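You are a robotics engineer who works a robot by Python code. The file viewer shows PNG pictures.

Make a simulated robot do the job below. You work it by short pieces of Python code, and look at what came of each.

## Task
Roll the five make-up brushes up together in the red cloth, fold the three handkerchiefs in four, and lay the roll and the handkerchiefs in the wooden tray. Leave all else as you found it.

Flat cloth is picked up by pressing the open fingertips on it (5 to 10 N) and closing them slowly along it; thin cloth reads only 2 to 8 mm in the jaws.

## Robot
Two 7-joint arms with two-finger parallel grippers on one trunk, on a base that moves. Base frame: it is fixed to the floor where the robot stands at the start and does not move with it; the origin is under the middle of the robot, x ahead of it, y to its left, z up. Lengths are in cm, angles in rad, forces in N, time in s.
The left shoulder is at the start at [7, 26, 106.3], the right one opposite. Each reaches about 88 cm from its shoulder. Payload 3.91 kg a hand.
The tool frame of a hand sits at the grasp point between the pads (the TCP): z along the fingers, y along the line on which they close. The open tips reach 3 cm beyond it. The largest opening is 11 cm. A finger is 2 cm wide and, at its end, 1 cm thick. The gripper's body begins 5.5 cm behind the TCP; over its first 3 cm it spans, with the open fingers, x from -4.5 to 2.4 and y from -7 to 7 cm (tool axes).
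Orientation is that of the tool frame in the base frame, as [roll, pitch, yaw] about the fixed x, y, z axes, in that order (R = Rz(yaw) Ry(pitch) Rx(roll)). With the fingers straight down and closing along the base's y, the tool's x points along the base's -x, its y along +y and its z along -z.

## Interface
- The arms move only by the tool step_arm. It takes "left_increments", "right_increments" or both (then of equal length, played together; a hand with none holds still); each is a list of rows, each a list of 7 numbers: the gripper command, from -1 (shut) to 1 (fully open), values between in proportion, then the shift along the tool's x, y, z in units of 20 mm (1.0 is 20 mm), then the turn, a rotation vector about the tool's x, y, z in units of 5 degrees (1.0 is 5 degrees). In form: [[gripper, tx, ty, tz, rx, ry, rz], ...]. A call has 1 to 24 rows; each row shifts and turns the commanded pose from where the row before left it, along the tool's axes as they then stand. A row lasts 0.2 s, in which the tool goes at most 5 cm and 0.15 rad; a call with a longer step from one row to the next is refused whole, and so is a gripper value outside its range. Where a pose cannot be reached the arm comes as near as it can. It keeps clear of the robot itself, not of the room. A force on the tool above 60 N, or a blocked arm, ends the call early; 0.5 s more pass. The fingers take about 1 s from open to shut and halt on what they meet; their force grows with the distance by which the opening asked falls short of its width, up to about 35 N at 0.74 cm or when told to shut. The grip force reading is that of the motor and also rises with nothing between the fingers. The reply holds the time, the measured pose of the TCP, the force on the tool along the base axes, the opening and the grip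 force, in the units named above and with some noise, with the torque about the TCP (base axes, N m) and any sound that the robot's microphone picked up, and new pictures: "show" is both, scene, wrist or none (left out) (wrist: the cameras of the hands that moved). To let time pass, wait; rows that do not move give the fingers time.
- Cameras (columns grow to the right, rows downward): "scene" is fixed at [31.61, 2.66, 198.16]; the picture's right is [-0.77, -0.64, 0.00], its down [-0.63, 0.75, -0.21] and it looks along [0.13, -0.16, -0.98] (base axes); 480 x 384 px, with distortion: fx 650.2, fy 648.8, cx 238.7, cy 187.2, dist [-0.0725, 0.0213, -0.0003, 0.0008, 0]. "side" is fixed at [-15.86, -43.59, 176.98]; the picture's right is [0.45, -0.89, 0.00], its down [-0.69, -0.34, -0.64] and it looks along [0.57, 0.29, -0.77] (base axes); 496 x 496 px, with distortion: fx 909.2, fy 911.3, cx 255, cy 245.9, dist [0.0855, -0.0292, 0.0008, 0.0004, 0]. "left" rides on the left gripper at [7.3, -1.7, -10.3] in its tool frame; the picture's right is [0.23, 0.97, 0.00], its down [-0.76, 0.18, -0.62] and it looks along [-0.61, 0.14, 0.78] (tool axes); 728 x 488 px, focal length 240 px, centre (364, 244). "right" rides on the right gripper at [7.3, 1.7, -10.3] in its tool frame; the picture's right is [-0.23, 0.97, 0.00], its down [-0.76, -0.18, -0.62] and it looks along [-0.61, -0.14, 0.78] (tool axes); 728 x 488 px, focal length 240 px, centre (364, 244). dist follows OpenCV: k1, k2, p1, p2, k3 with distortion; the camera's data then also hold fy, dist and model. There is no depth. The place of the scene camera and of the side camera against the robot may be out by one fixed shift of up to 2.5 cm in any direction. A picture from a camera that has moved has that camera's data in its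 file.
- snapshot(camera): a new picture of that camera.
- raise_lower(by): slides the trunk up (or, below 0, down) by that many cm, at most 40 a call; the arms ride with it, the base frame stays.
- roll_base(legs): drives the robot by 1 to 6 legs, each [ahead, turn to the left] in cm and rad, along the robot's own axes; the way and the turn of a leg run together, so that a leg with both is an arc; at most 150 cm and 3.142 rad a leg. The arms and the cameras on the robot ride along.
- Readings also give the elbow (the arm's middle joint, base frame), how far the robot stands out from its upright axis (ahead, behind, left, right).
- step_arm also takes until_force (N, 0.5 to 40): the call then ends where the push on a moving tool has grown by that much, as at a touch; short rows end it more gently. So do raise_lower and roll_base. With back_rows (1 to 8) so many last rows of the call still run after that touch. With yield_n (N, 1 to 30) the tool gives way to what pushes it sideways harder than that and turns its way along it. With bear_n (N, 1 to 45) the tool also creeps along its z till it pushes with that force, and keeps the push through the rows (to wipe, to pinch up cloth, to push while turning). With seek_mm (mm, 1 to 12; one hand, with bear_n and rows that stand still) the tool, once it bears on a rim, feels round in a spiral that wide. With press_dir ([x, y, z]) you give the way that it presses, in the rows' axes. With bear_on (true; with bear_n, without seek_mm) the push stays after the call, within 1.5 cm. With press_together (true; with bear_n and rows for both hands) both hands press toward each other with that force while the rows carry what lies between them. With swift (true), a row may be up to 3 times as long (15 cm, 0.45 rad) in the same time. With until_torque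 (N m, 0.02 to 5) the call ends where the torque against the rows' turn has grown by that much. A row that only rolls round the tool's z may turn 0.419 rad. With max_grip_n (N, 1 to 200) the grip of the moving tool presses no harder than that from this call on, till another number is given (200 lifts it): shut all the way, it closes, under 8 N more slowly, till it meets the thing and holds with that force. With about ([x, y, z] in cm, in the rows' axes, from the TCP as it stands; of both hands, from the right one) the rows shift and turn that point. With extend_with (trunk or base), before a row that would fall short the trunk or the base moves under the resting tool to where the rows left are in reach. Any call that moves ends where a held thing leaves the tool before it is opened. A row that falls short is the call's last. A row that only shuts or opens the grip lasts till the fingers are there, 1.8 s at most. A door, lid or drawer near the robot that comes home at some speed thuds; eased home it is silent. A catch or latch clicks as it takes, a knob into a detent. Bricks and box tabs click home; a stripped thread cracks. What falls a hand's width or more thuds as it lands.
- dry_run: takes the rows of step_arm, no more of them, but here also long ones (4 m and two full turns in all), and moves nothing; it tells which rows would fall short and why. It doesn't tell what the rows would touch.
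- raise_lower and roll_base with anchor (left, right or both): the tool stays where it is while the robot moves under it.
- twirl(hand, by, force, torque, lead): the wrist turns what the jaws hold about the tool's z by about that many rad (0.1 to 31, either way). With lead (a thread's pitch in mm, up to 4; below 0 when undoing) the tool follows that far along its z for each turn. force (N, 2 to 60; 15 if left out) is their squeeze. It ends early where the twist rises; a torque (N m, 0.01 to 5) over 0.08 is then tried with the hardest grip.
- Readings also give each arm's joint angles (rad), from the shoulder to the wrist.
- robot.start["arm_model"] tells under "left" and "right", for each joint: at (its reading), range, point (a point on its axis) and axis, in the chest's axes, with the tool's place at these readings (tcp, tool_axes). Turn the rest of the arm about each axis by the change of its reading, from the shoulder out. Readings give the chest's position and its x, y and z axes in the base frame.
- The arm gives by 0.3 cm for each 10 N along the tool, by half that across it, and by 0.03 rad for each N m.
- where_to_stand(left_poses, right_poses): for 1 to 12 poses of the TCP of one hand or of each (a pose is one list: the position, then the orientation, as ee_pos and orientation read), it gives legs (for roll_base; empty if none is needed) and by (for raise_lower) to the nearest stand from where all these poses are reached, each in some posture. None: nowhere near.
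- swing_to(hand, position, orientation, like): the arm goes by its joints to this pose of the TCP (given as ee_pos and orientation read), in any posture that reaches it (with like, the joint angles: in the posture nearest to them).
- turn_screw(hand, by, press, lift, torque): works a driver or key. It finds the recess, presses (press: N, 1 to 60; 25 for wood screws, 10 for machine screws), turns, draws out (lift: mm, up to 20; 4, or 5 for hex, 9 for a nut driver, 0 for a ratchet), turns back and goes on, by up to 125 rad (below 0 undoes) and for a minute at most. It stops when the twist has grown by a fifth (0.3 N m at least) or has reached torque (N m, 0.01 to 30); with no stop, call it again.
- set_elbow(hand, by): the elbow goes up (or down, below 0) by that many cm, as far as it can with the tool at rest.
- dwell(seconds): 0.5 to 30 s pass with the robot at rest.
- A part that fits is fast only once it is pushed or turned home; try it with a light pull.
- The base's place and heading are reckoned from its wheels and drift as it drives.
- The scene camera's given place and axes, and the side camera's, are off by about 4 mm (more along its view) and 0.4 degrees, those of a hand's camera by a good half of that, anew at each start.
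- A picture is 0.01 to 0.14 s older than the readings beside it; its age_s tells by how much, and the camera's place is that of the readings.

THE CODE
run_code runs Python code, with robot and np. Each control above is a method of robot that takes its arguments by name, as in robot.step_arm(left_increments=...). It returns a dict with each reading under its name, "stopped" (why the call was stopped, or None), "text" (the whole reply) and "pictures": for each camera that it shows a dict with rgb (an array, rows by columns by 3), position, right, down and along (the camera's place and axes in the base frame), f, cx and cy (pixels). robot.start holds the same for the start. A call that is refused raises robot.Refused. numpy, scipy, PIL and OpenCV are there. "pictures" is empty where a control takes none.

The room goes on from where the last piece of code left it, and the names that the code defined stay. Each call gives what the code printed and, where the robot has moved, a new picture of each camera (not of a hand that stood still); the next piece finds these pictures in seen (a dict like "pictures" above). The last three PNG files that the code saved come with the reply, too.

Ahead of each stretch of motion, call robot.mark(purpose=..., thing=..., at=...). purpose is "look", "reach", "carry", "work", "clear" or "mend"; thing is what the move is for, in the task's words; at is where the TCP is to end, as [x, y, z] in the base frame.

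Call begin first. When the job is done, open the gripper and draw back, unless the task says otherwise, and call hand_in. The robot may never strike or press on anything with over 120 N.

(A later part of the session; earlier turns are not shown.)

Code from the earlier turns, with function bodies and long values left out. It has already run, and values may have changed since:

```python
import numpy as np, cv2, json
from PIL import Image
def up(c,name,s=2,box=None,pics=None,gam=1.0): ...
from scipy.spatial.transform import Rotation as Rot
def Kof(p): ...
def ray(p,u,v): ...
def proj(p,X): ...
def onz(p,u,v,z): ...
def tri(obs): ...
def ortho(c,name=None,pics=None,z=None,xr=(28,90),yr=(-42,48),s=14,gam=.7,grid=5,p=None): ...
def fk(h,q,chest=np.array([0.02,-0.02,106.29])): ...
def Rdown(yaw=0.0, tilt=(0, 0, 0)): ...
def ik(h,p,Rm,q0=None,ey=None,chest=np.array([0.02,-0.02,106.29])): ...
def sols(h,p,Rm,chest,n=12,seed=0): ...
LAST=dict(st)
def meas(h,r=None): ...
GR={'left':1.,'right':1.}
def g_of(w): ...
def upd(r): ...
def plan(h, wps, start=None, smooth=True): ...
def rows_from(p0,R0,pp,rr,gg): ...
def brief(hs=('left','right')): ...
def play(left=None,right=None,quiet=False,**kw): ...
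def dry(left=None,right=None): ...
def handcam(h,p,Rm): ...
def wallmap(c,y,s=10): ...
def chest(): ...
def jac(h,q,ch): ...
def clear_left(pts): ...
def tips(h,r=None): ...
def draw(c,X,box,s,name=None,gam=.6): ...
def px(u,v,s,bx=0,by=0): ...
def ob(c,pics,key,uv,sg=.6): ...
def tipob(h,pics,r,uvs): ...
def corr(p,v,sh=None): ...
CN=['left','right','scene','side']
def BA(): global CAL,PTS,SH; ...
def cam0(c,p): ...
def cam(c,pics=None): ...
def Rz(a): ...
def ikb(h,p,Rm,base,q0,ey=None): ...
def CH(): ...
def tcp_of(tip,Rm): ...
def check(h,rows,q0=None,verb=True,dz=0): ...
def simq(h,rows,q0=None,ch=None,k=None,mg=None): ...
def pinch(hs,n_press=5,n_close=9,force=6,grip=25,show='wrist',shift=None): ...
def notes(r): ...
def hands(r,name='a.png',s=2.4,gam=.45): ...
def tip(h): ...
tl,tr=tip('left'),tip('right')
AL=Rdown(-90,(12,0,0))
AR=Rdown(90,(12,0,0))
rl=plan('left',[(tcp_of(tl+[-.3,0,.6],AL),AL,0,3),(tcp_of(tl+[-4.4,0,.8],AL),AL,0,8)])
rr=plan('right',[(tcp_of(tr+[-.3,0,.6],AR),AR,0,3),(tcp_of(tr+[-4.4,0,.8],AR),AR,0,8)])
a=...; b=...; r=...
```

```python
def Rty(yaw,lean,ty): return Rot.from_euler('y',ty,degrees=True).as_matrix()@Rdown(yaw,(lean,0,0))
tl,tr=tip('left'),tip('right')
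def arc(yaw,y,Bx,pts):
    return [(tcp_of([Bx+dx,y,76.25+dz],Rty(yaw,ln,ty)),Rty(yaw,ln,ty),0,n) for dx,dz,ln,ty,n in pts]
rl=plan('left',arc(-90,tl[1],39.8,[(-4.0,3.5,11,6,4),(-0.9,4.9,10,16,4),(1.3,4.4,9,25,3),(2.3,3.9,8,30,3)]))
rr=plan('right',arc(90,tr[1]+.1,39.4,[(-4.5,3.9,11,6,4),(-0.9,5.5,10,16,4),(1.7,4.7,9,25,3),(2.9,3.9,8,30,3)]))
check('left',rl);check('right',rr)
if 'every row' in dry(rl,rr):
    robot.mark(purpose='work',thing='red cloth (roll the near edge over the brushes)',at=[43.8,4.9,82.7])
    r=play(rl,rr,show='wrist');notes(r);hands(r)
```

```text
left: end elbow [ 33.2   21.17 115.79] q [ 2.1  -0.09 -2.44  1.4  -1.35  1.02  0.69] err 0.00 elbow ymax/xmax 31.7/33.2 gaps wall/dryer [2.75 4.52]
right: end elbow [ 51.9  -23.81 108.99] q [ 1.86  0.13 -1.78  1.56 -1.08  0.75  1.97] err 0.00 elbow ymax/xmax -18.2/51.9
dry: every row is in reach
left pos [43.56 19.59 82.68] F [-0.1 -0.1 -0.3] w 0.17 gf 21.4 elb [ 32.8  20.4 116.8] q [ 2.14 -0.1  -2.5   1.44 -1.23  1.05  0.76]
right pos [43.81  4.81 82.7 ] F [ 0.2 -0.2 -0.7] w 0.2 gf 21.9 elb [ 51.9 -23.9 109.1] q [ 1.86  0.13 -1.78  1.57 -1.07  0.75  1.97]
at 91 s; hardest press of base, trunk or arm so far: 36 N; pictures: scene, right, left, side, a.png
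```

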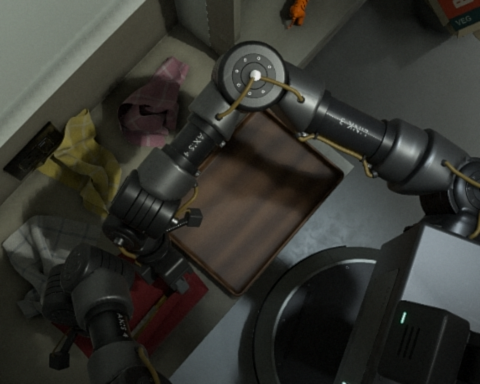

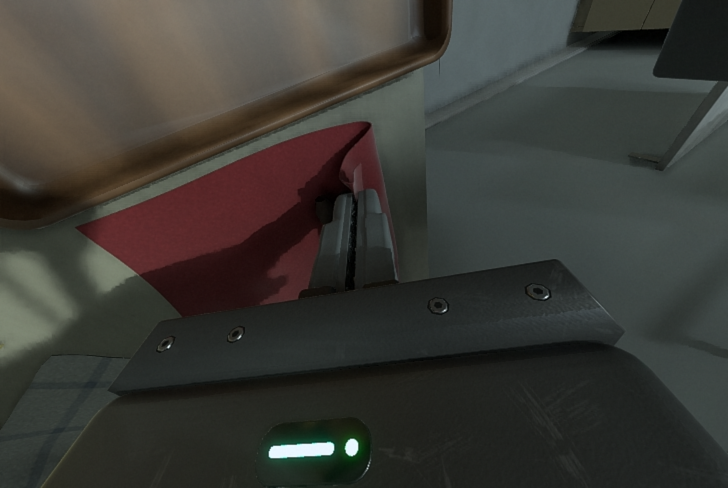

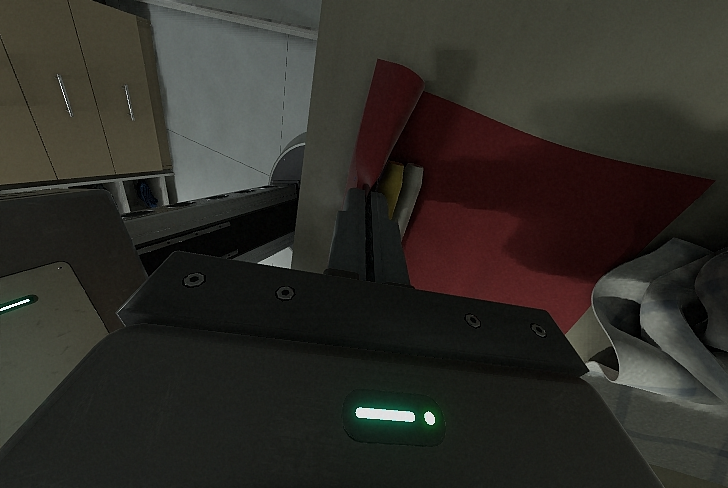

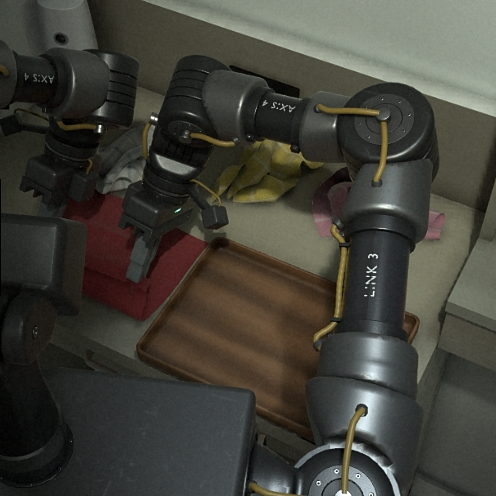

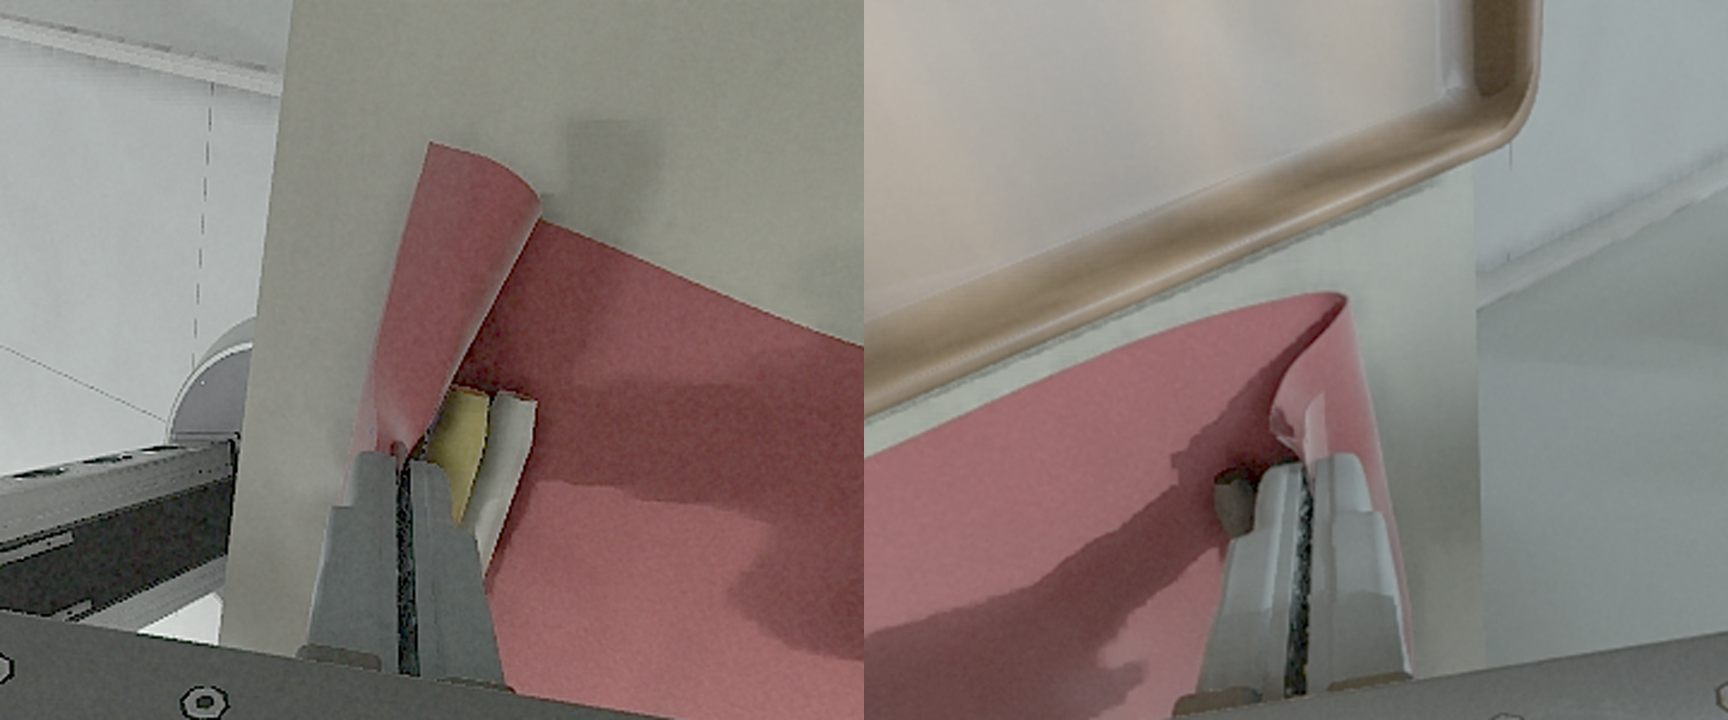

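```python
s0=draw(cam('side'),None,(40,170,240,350),4,gam=.5)
tl,tr=tip('left'),tip('right')
A1=Rty(-90,8,30);A2=Rty(-90,7,22);B1=Rty(90,8,30);B2=Rty(90,7,22)
rl=plan('left',[(tcp_of(tl+[.5,0,-.1],A1),A1,0.6,3),(tcp_of(tl+[1.8,0,0],A1),A1,1.3,3),(tcp_of(tl+[4.2,0,1.2],A2),A2,2.0,4)])
rr=plan('right',[(tcp_of(tr+[.5,0,-.1],B1),B1,0.6,3),(tcp_of(tr+[1.8,0,0],B1),B1,1.3,3),(tcp_of(tr+[4.2,0,1.2],B2),B2,2.0,4)])
check('left',rl);check('right',rr)
if 'every row' in dry(rl,rr):
    robot.mark(purpose='clear',thing='red cloth (near edge)',at=(tr+[5.3,-.4,4]).tolist())
    r=play(rl,rr,show='both');notes(r);hands(r)
    sp=robot.snapshot(camera='side')['pictures']
    Image.fromarray(np.hstack([s0,draw(cam('side',sp),None,(40,170,240,350),4,gam=.5)])).save('b.png')
```

```text
left: end elbow [ 32.99  21.41 116.14] q [ 2.11 -0.08 -2.4   1.31 -1.34  0.96  0.69] err 0.00 elbow ymax/xmax 21.4/34.0 gaps wall/dryer [13.09  5.26]
right: end elbow [ 50.54 -22.77 112.04] q [ 1.95  0.09 -1.86  1.48 -1.11  0.75  1.87] err 0.00 elbow ymax/xmax -22.8/51.9
dry: every row is in reach
left pos [47.46 19.73 84.11] F [-0.3  0.4  0.3] w 1.85 gf 0.1 elb [ 32.8  20.8 116.7] q [ 2.13 -0.09 -2.46  1.32 -1.26  1.    0.72]
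right pos [47.66  4.89 84.05] F [ 0.4 -0.5 -0.6] w 1.88 gf 0.1 elb [ 50.6 -22.8 111.8] q [ 1.94  0.09 -1.86  1.48 -1.12  0.75  1.86]
at 94 s; hardest press of base, trunk or arm so far: 36 N; pictures: scene, right, left, side, a.png, b.png
```

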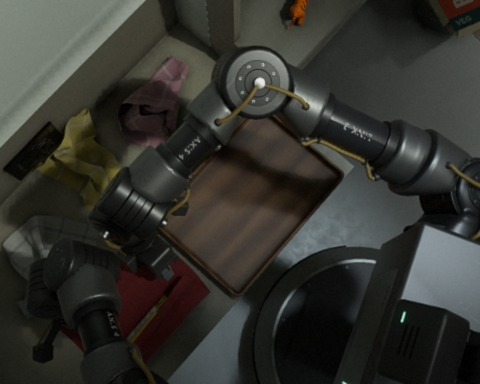

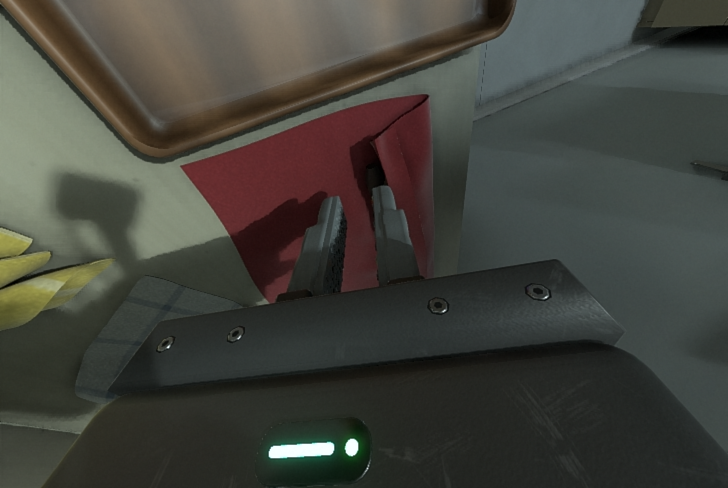

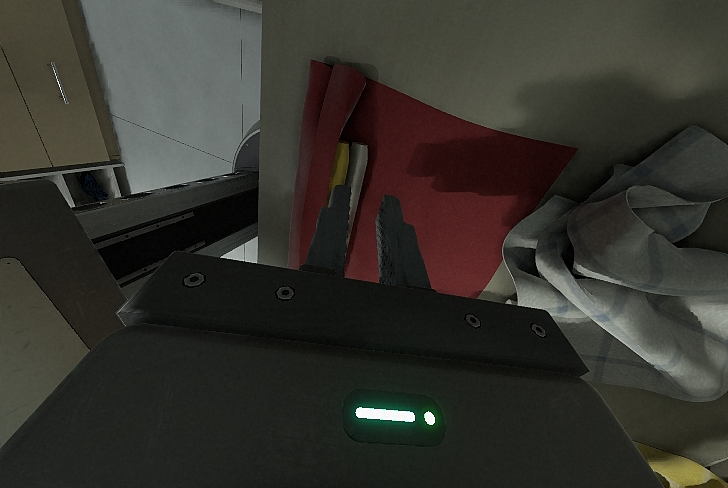

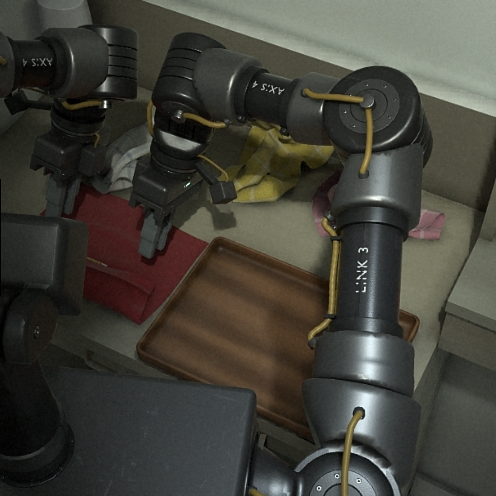

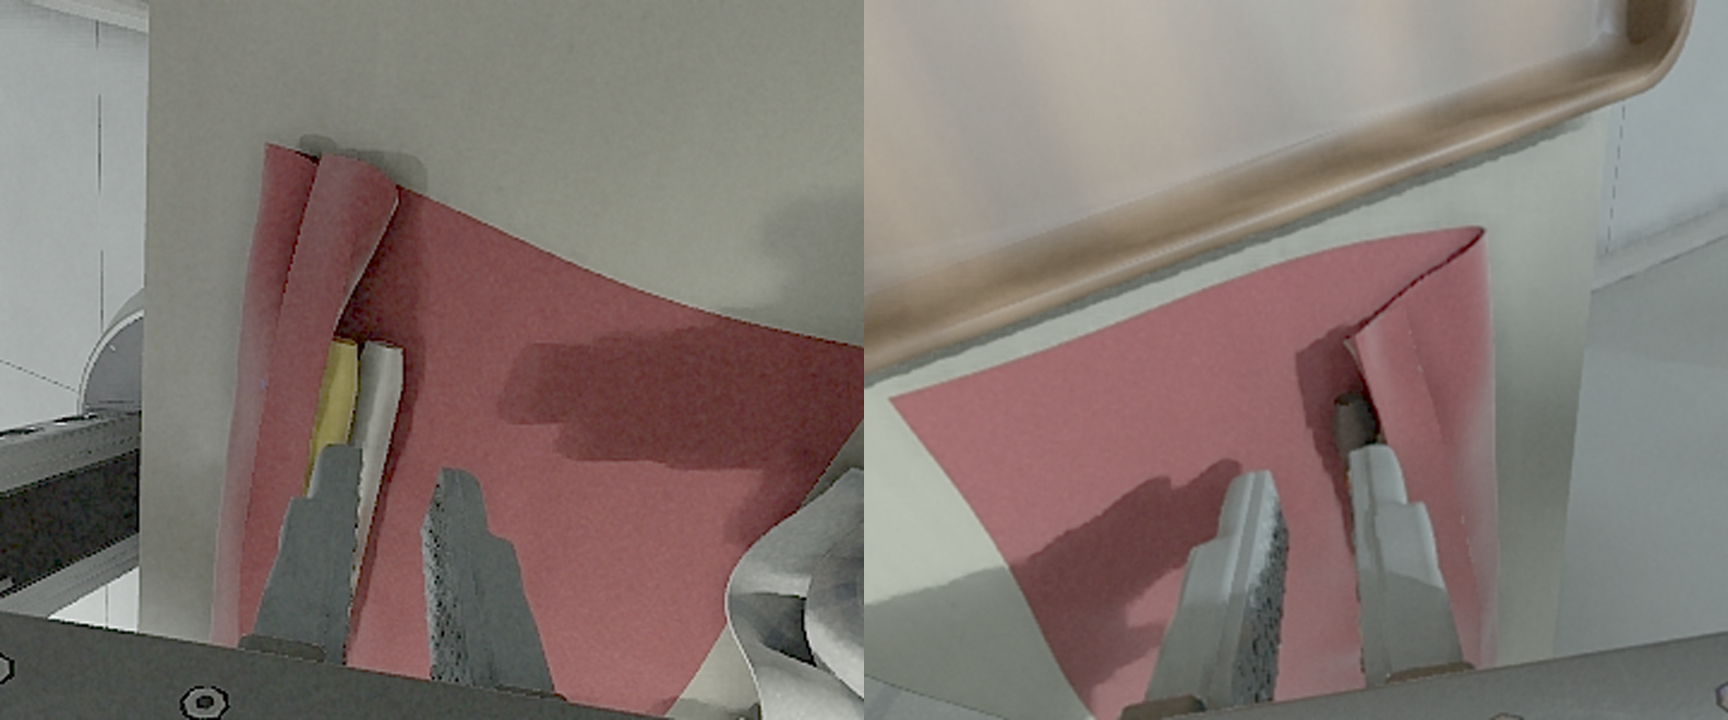

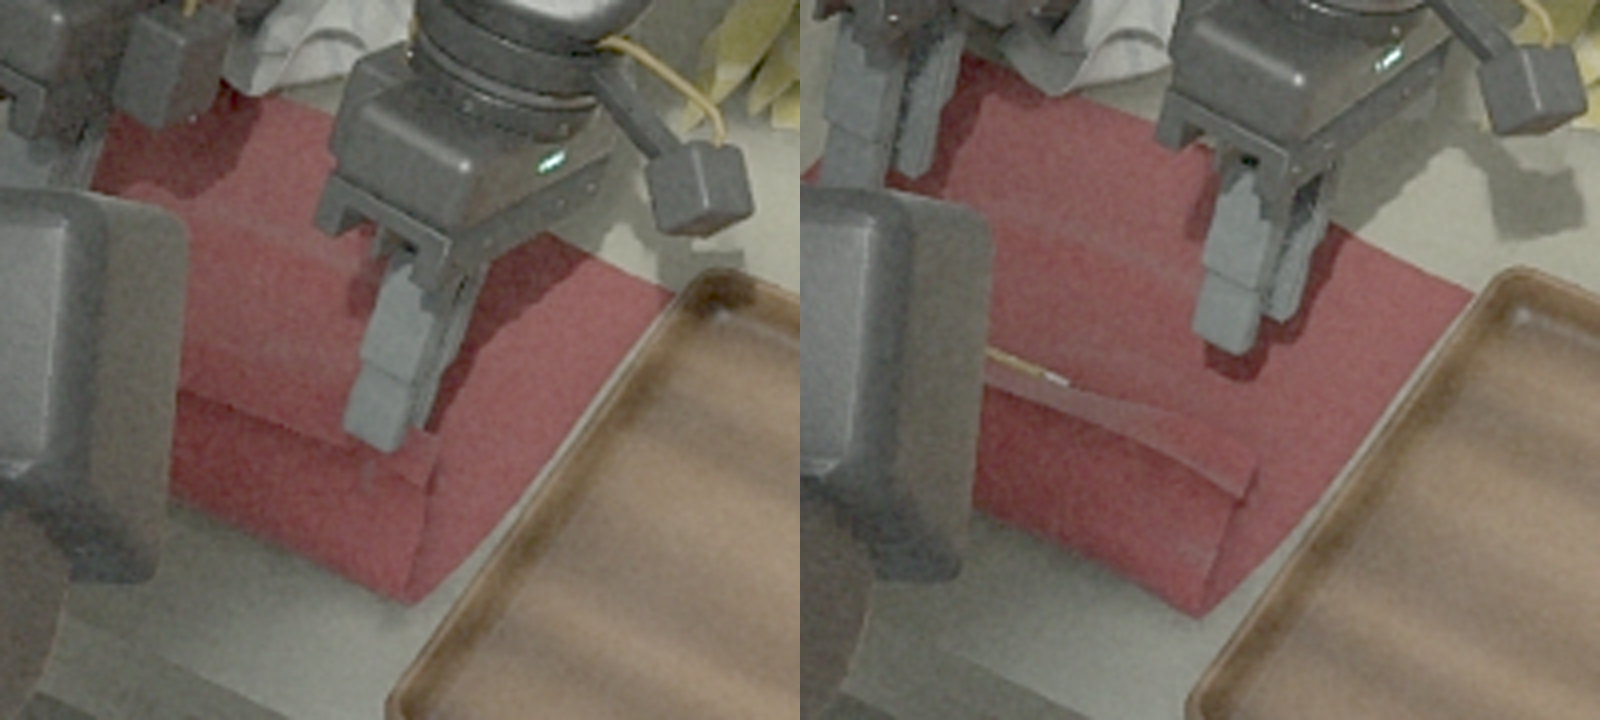

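```python
PF=dict(seen)
def snaps(c,n=6):
    ps=[robot.snapshot(camera=c)['pictures'][c] for _ in range(n)]
    p=dict(ps[-1]);p['rgb']=np.mean([q['rgb'] for q in ps],0).astype(np.uint8);return p
for c in CN: PF[c]=snaps(c,4)
print(LAST['clock'],robot.snapshot(camera='left')['clock'])
draw(cam('left',PF),None,(270,40,420,280),6,'a.png',gam=.4)
draw(cam('right',PF),None,(330,80,480,290),6,'b.png',gam=.5)
a=draw(cam('side',PF),None,(70,230,190,340),7,gam=.5);b=draw(cam('scene',PF),None,(100,260,220,370),7,gam=.45)
Image.fromarray(np.hstack([a,b])).save('c.png')
```

```text
Traceback (most recent call last):
  File "code37", line 7, in <module>
    print(LAST['clock'],robot.snapshot(camera='left')['clock'])
                        ~~~~~~~~~~~~~~~~~~~~~~~~~~~~~^^^^^^^^^
KeyError: 'clock'
at 94 s; hardest press of base, trunk or arm so far: 36 N; pictures: none, as the robot has not moved
```

```python
draw(cam('left',PF),None,(270,40,420,280),6,'a.png',gam=.4)
draw(cam('right',PF),None,(330,80,480,290),6,'b.png',gam=.5)
a=draw(cam('side',PF),None,(70,230,190,340),7,gam=.5);b=draw(cam('scene',PF),None,(100,260,220,370),7,gam=.45)
Image.fromarray(np.hstack([a,b])).save('c.png')
```

```text
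at 94 s; hardest press of base, trunk or arm so far: 36 N; pictures: a.png, b.png, c.png
```

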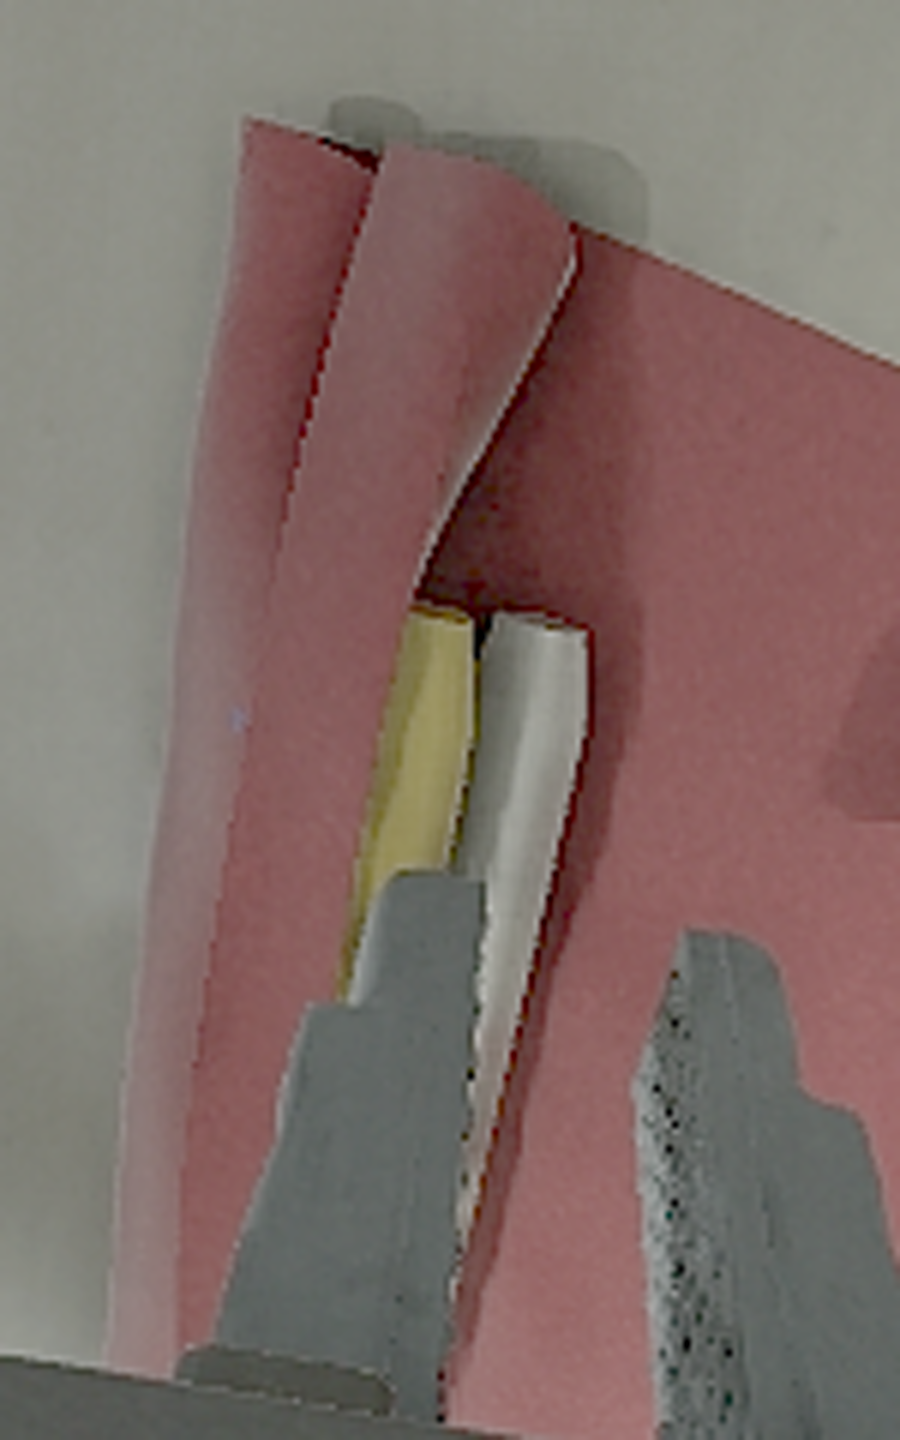

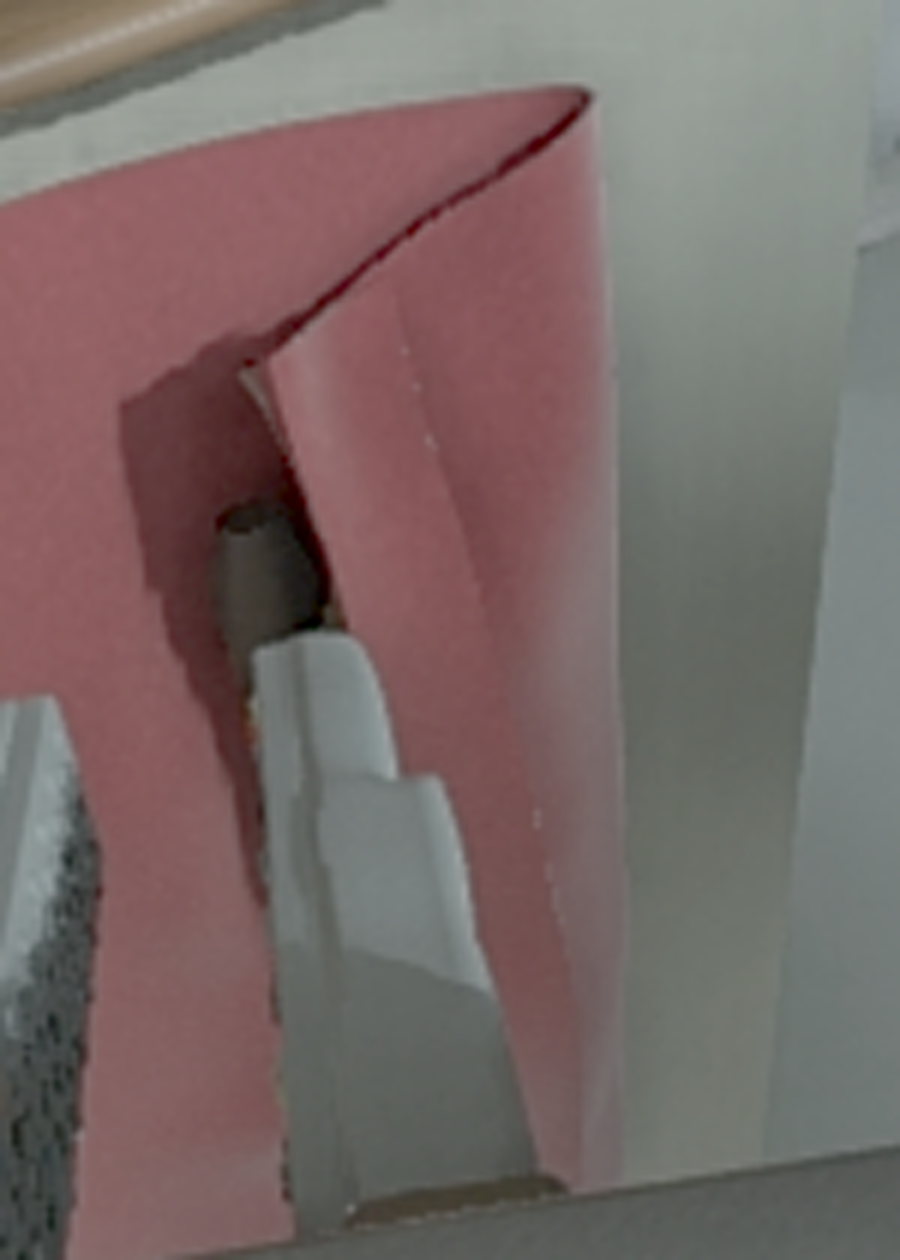

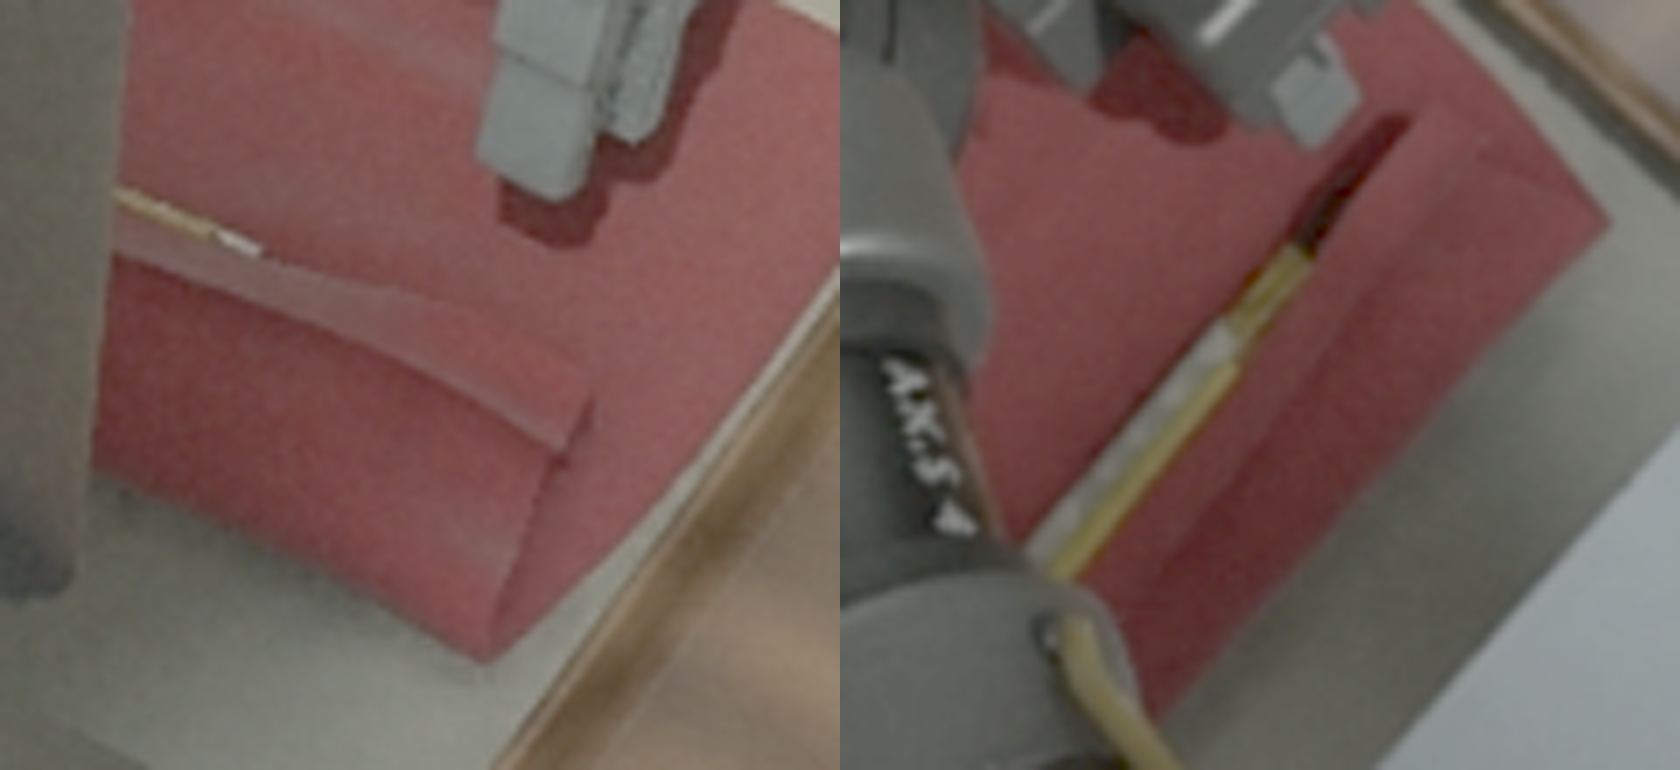

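```python
SH=SH+np.array([0,0.3,0])
R_,S_,C_,L_=[cam(c,PF) for c in('right','side','scene','left')]
rp=lambda u,v:px(u,v,6,330,80);sp_=lambda u,v:px(u,v,7,70,230);cp=lambda u,v:px(u-840,v,7,100,260);lp=lambda u,v:px(u,v,6,270,40)
print('hem corner',tri([(R_,*rp(397,285)),(S_,*sp_(563,452))]))
print('crease',tri([(R_,*rp(272,358)),(S_,*sp_(592,385))]))
print('back fold',tri([(R_,*rp(592,92)),(S_,*sp_(487,662)),(C_,*cp(1610,220))]))
def line_tri(pA,uvs,pB,uv):
    # point of ray B that lies in the plane through camera A and two of its pixels
    o,r1=ray(pA,*uvs[0]);_,r2=ray(pA,*uvs[1]);n=np.cross(r1,r2);ob_,rb=ray(pB,*uv);return ob_+rb*((o-ob_)@n)/(rb@n)
for uv in((120,255),(250,295),(400,355)):
    print('hem edge',line_tri(R_,[rp(535,820),rp(580,1050)],S_,sp_(*uv)),line_tri(L_,[lp(240,720),lp(195,1100)],S_,sp_(*uv)))
for z in(77,78,79,80): print(z,'left hem corner',onz(L_,*lp(385,148),z),'left crease',onz(L_,*lp(578,262),z),'left back',onz(L_,*lp(245,118),z))
print('white',onz(L_,*lp(545,750),77.1),'yellow',onz(L_,*lp(440,625),78.35), 'crease y20',onz(L_,*lp(375,770),79.3),'edge',onz(L_,*lp(232,770),79.3))
print('far edge',[onz(L_,u,v,76.25) for u,v in((578,149),(535,212),(500,265),(478,297))],[onz(R_,u,v,76.25) for u,v in((180,166),(210,205),(240,255),(268,300))])
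```

```text
hem corner (array([42.08,  2.9 , 78.5 ]), [0.06, 0.06])
crease (array([43.66,  3.13, 78.57]), [0.0, 0.0])
back fold (array([38.35,  2.56, 76.55]), [0.07, 0.08, 0.1])
hem edge [41.55 12.39 79.84] [41.42 12.26 80.07]
hem edge [41.81  9.57 79.88] [41.53  9.32 80.33]
hem edge [41.97  6.3  79.67] [41.53  5.93 80.4 ]
77 left hem corner [40.8  27.03 77.  ] left crease [43.33 26.45 77.  ] left back [38.99 26.99 77.  ]
78 left hem corner [41.32 26.96 78.  ] left crease [43.71 26.41 78.  ] left back [39.61 26.92 78.  ]
79 left hem corner [41.84 26.89 79.  ] left crease [44.09 26.37 79.  ] left back [40.23 26.85 79.  ]
80 left hem corner [42.36 26.82 80.  ] left crease [44.46 26.33 80.  ] left back [40.85 26.78 80.  ]
white [44.2  21.28 77.1 ] yellow [43.02 22.58 78.35] crease y20 [42.92 20.99 79.3 ] edge [41.05 20.41 79.3 ]
far edge [array([57.03, 25.97, 76.25]), array([56.96, 21.75, 76.25]), array([56.96, 17.1 , 76.25]), array([56.9 , 13.54, 76.25])] [array([55.  ,  1.  , 76.25]), array([55.16,  3.82, 76.25]), array([55.95,  8.47, 76.25]), array([56.91, 14.62, 76.25])]
at 94 s; hardest press of base, trunk or arm so far: 36 N; pictures: none, as the robot has not moved
```

```python
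def rear(xz,y,Rm,w):   # TCP so that the inner tip edge of the -x finger is at (x,y,z)
    ax=Rm[:,1]*np.sign(Rm[0,1]);return tcp_of(np.array([xz[0],y,xz[1]])+ax*w/2,Rm)
A1=Rty(-90,2,8);B1=Rty(90,7,0)
robot.mark(purpose='mend',thing='doubled hem of the red cloth',at=rear((39.8,80.5),16,A1,4).tolist())
rl=plan('left',[(rear((41.5,82),17.5,A1,3.2),A1,3.2,4),(rear((39.8,80.7),16,A1,4),A1,4,4)])
rr=plan('right',[(tcp_of([53,3.8,79.5],B1),B1,3.2,7)])
check('left',rl);check('right',rr)
if 'every row' in dry(rl,rr):
    r=play(rl,rr,show='wrist');notes(r);PG=dict(r['pictures']);PG['left']=snaps('left',4)
    draw(cam('left',PG),None,(250,20,480,290),5,'a.png',gam=.4)
```

```text
left: end elbow [ 28.63  30.75 117.98] q [ 2.15  0.21 -2.07  1.85 -1.15  0.57  1.23] err 0.00 elbow ymax/xmax 30.8/31.8 gaps wall/dryer [3.73 3.08]
right: end elbow [ 49.92 -23.37 114.  ] q [ 2.01  0.1  -1.94  1.6  -1.11  0.39  1.88] err 0.00 elbow ymax/xmax -22.9/50.5
dry: every row is in reach
left pos [42.22 15.9  83.3 ] F [-0.1  0.  -0.5] w 3.96 gf 0.1 elb [ 28.5  30.5 118.2] q [ 2.16  0.21 -2.09  1.85 -1.14  0.56  1.24]
right pos [53.    3.4  82.51] F [ 0.1 -0.4 -0.4] w 3.07 gf 0.0 elb [ 49.8 -23.4 114.2] q [ 2.02  0.1  -1.95  1.6  -1.1   0.41  1.88]
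at 96 s; hardest press of base, trunk or arm so far: 36 N; pictures: scene, right, left, side, a.png
```

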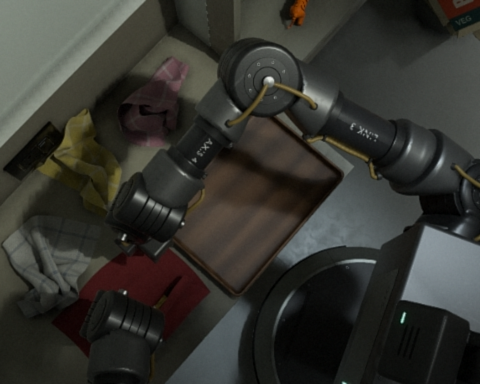

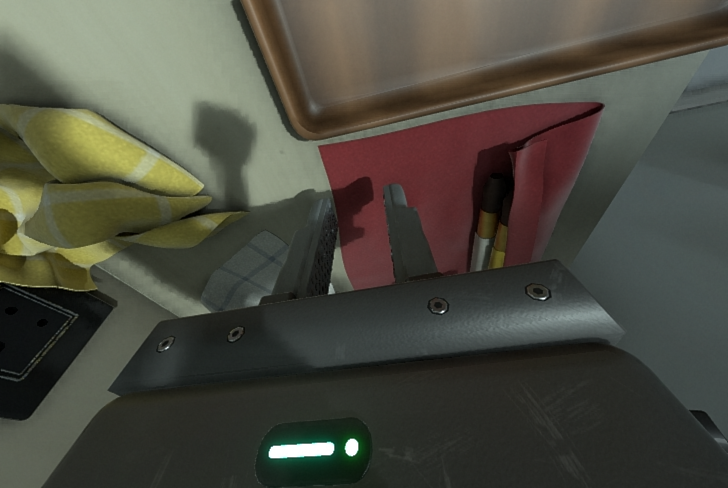

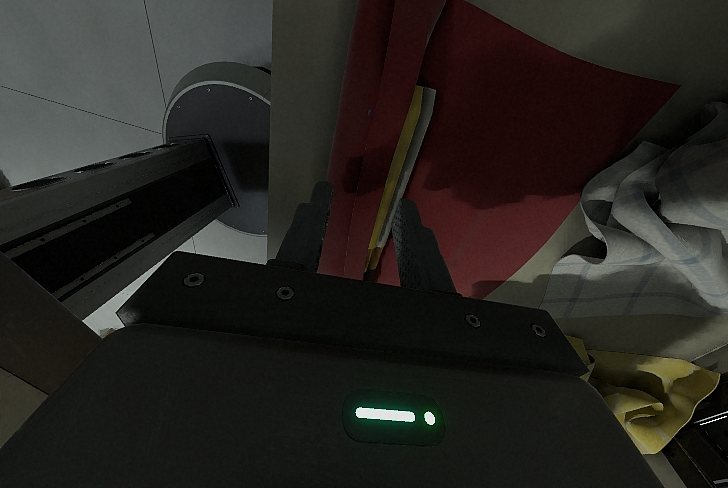

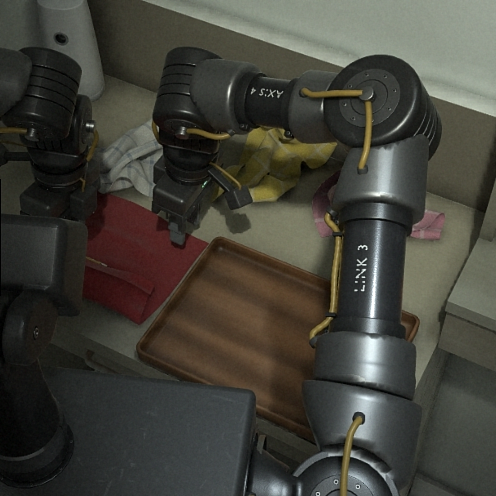

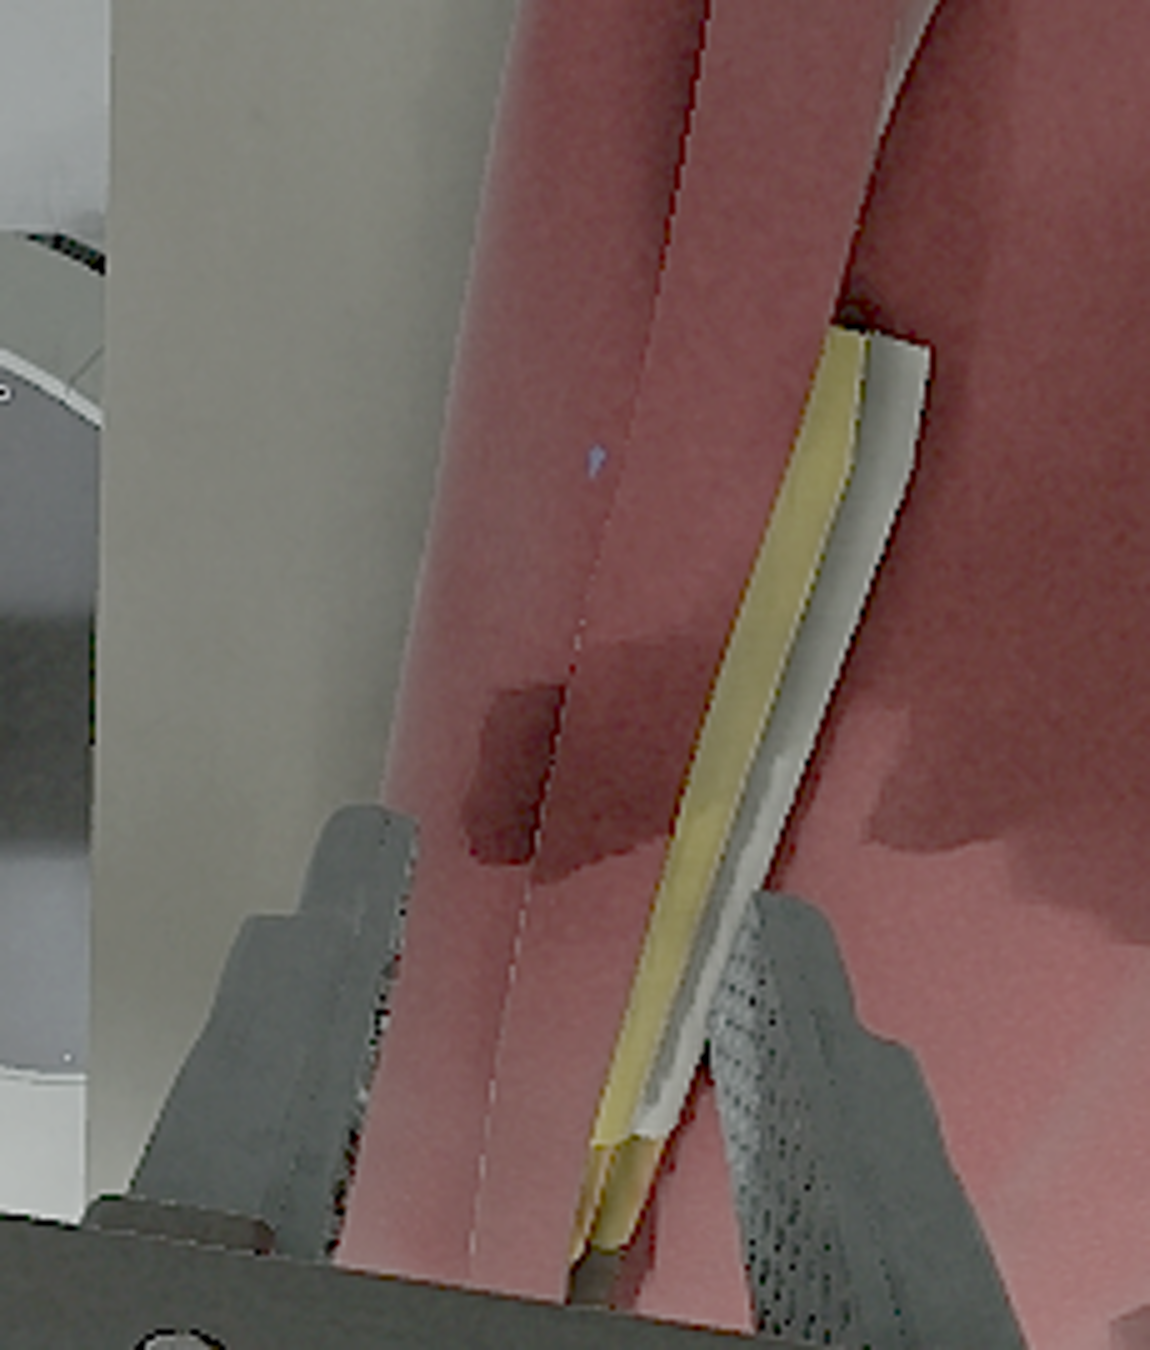

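```python
L2=cam('left',PG);l2=lambda u,v:px(u,v,5,250,20)
print('blue spot',tri([(L2,*l2(596,460)),(L_,*lp(238,718))]))
for uv,a,b in(((565,690),(250,680),(215,940)),((530,870),(215,940),(185,1200)),((495,1080),(195,1100),(176,1350)),((640,400),(270,590),(240,750))):
    print('hem edge',line_tri(L_,[lp(*a),lp(*b)],L2,l2(*uv)))
for uv,a,b in(((735,620),(378,760),(345,960)),((680,810),(378,760),(345,960))):
    print('crease',line_tri(L_,[lp(*a),lp(*b)],L2,l2(*uv)))
print('yellow end',tri([(L2,*l2(866,335)),(L_,*lp(472,620))]),'white end',tri([(L2,*l2(931,348)),(L_,*lp(588,632))]))
```

```text
blue spot (array([40.81, 20.9 , 78.87]), [0.02, 0.02])
hem edge [41.08 18.48 79.31]
hem edge [41.17 16.19 79.52]
hem edge [41.38 13.03 79.77]
hem edge [41.16 21.58 79.22]
crease [42.81 19.7  79.04]
crease [42.84 17.36 79.13]
yellow end (array([43.33, 22.69, 78.15]), [0.02, 0.02]) white end (array([44.25, 22.72, 76.6 ]), [0.0, 0.0])
at 96 s; hardest press of base, trunk or arm so far: 36 N; pictures: none, as the robot has not moved
```

```python
robot.mark(purpose='mend',thing='doubled hem of the red cloth',at=rear((45.5,79.4),15.2,A1,4).tolist())
rl=plan('left',[(rear((40.1,79.2),15.2,A1,4),A1,4,4),(rear((42.5,79.3),15.2,A1,4),A1,4,5),(rear((44.2,79.3),15.2,A1,4),A1,4,4),(rear((45.6,79.3),15.2,A1,4),A1,4,3)])
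check('left',rl)
r=play(rl,until_force=3,show='wrist');notes(r);PG=dict(r['pictures']);PG['left']=snaps('left',4);PG['right']=snaps('right',2)
draw(cam('left',PG),None,(200,0,480,290),4,'a.png',gam=.4)
draw(cam('right',PG),None,(420,80,620,290),5,'b.png',gam=.5)
```

```text
left: end elbow [ 31.39  26.66 116.39] q [ 2.1   0.08 -2.16  1.58 -1.13  0.63  1.09] err 0.00 elbow ymax/xmax 30.5/31.4 gaps wall/dryer [3.99 3.37]
left pos [47.93 15.11 82.06] F [-0.2  0.  -0.1] w 3.96 gf 0.0 elb [ 31.4  26.8 116.3] q [ 2.1   0.09 -2.15  1.58 -1.15  0.62  1.09]
at 99 s; hardest press of base, trunk or arm so far: 36 N; pictures: scene, left, side, a.png, b.png
```

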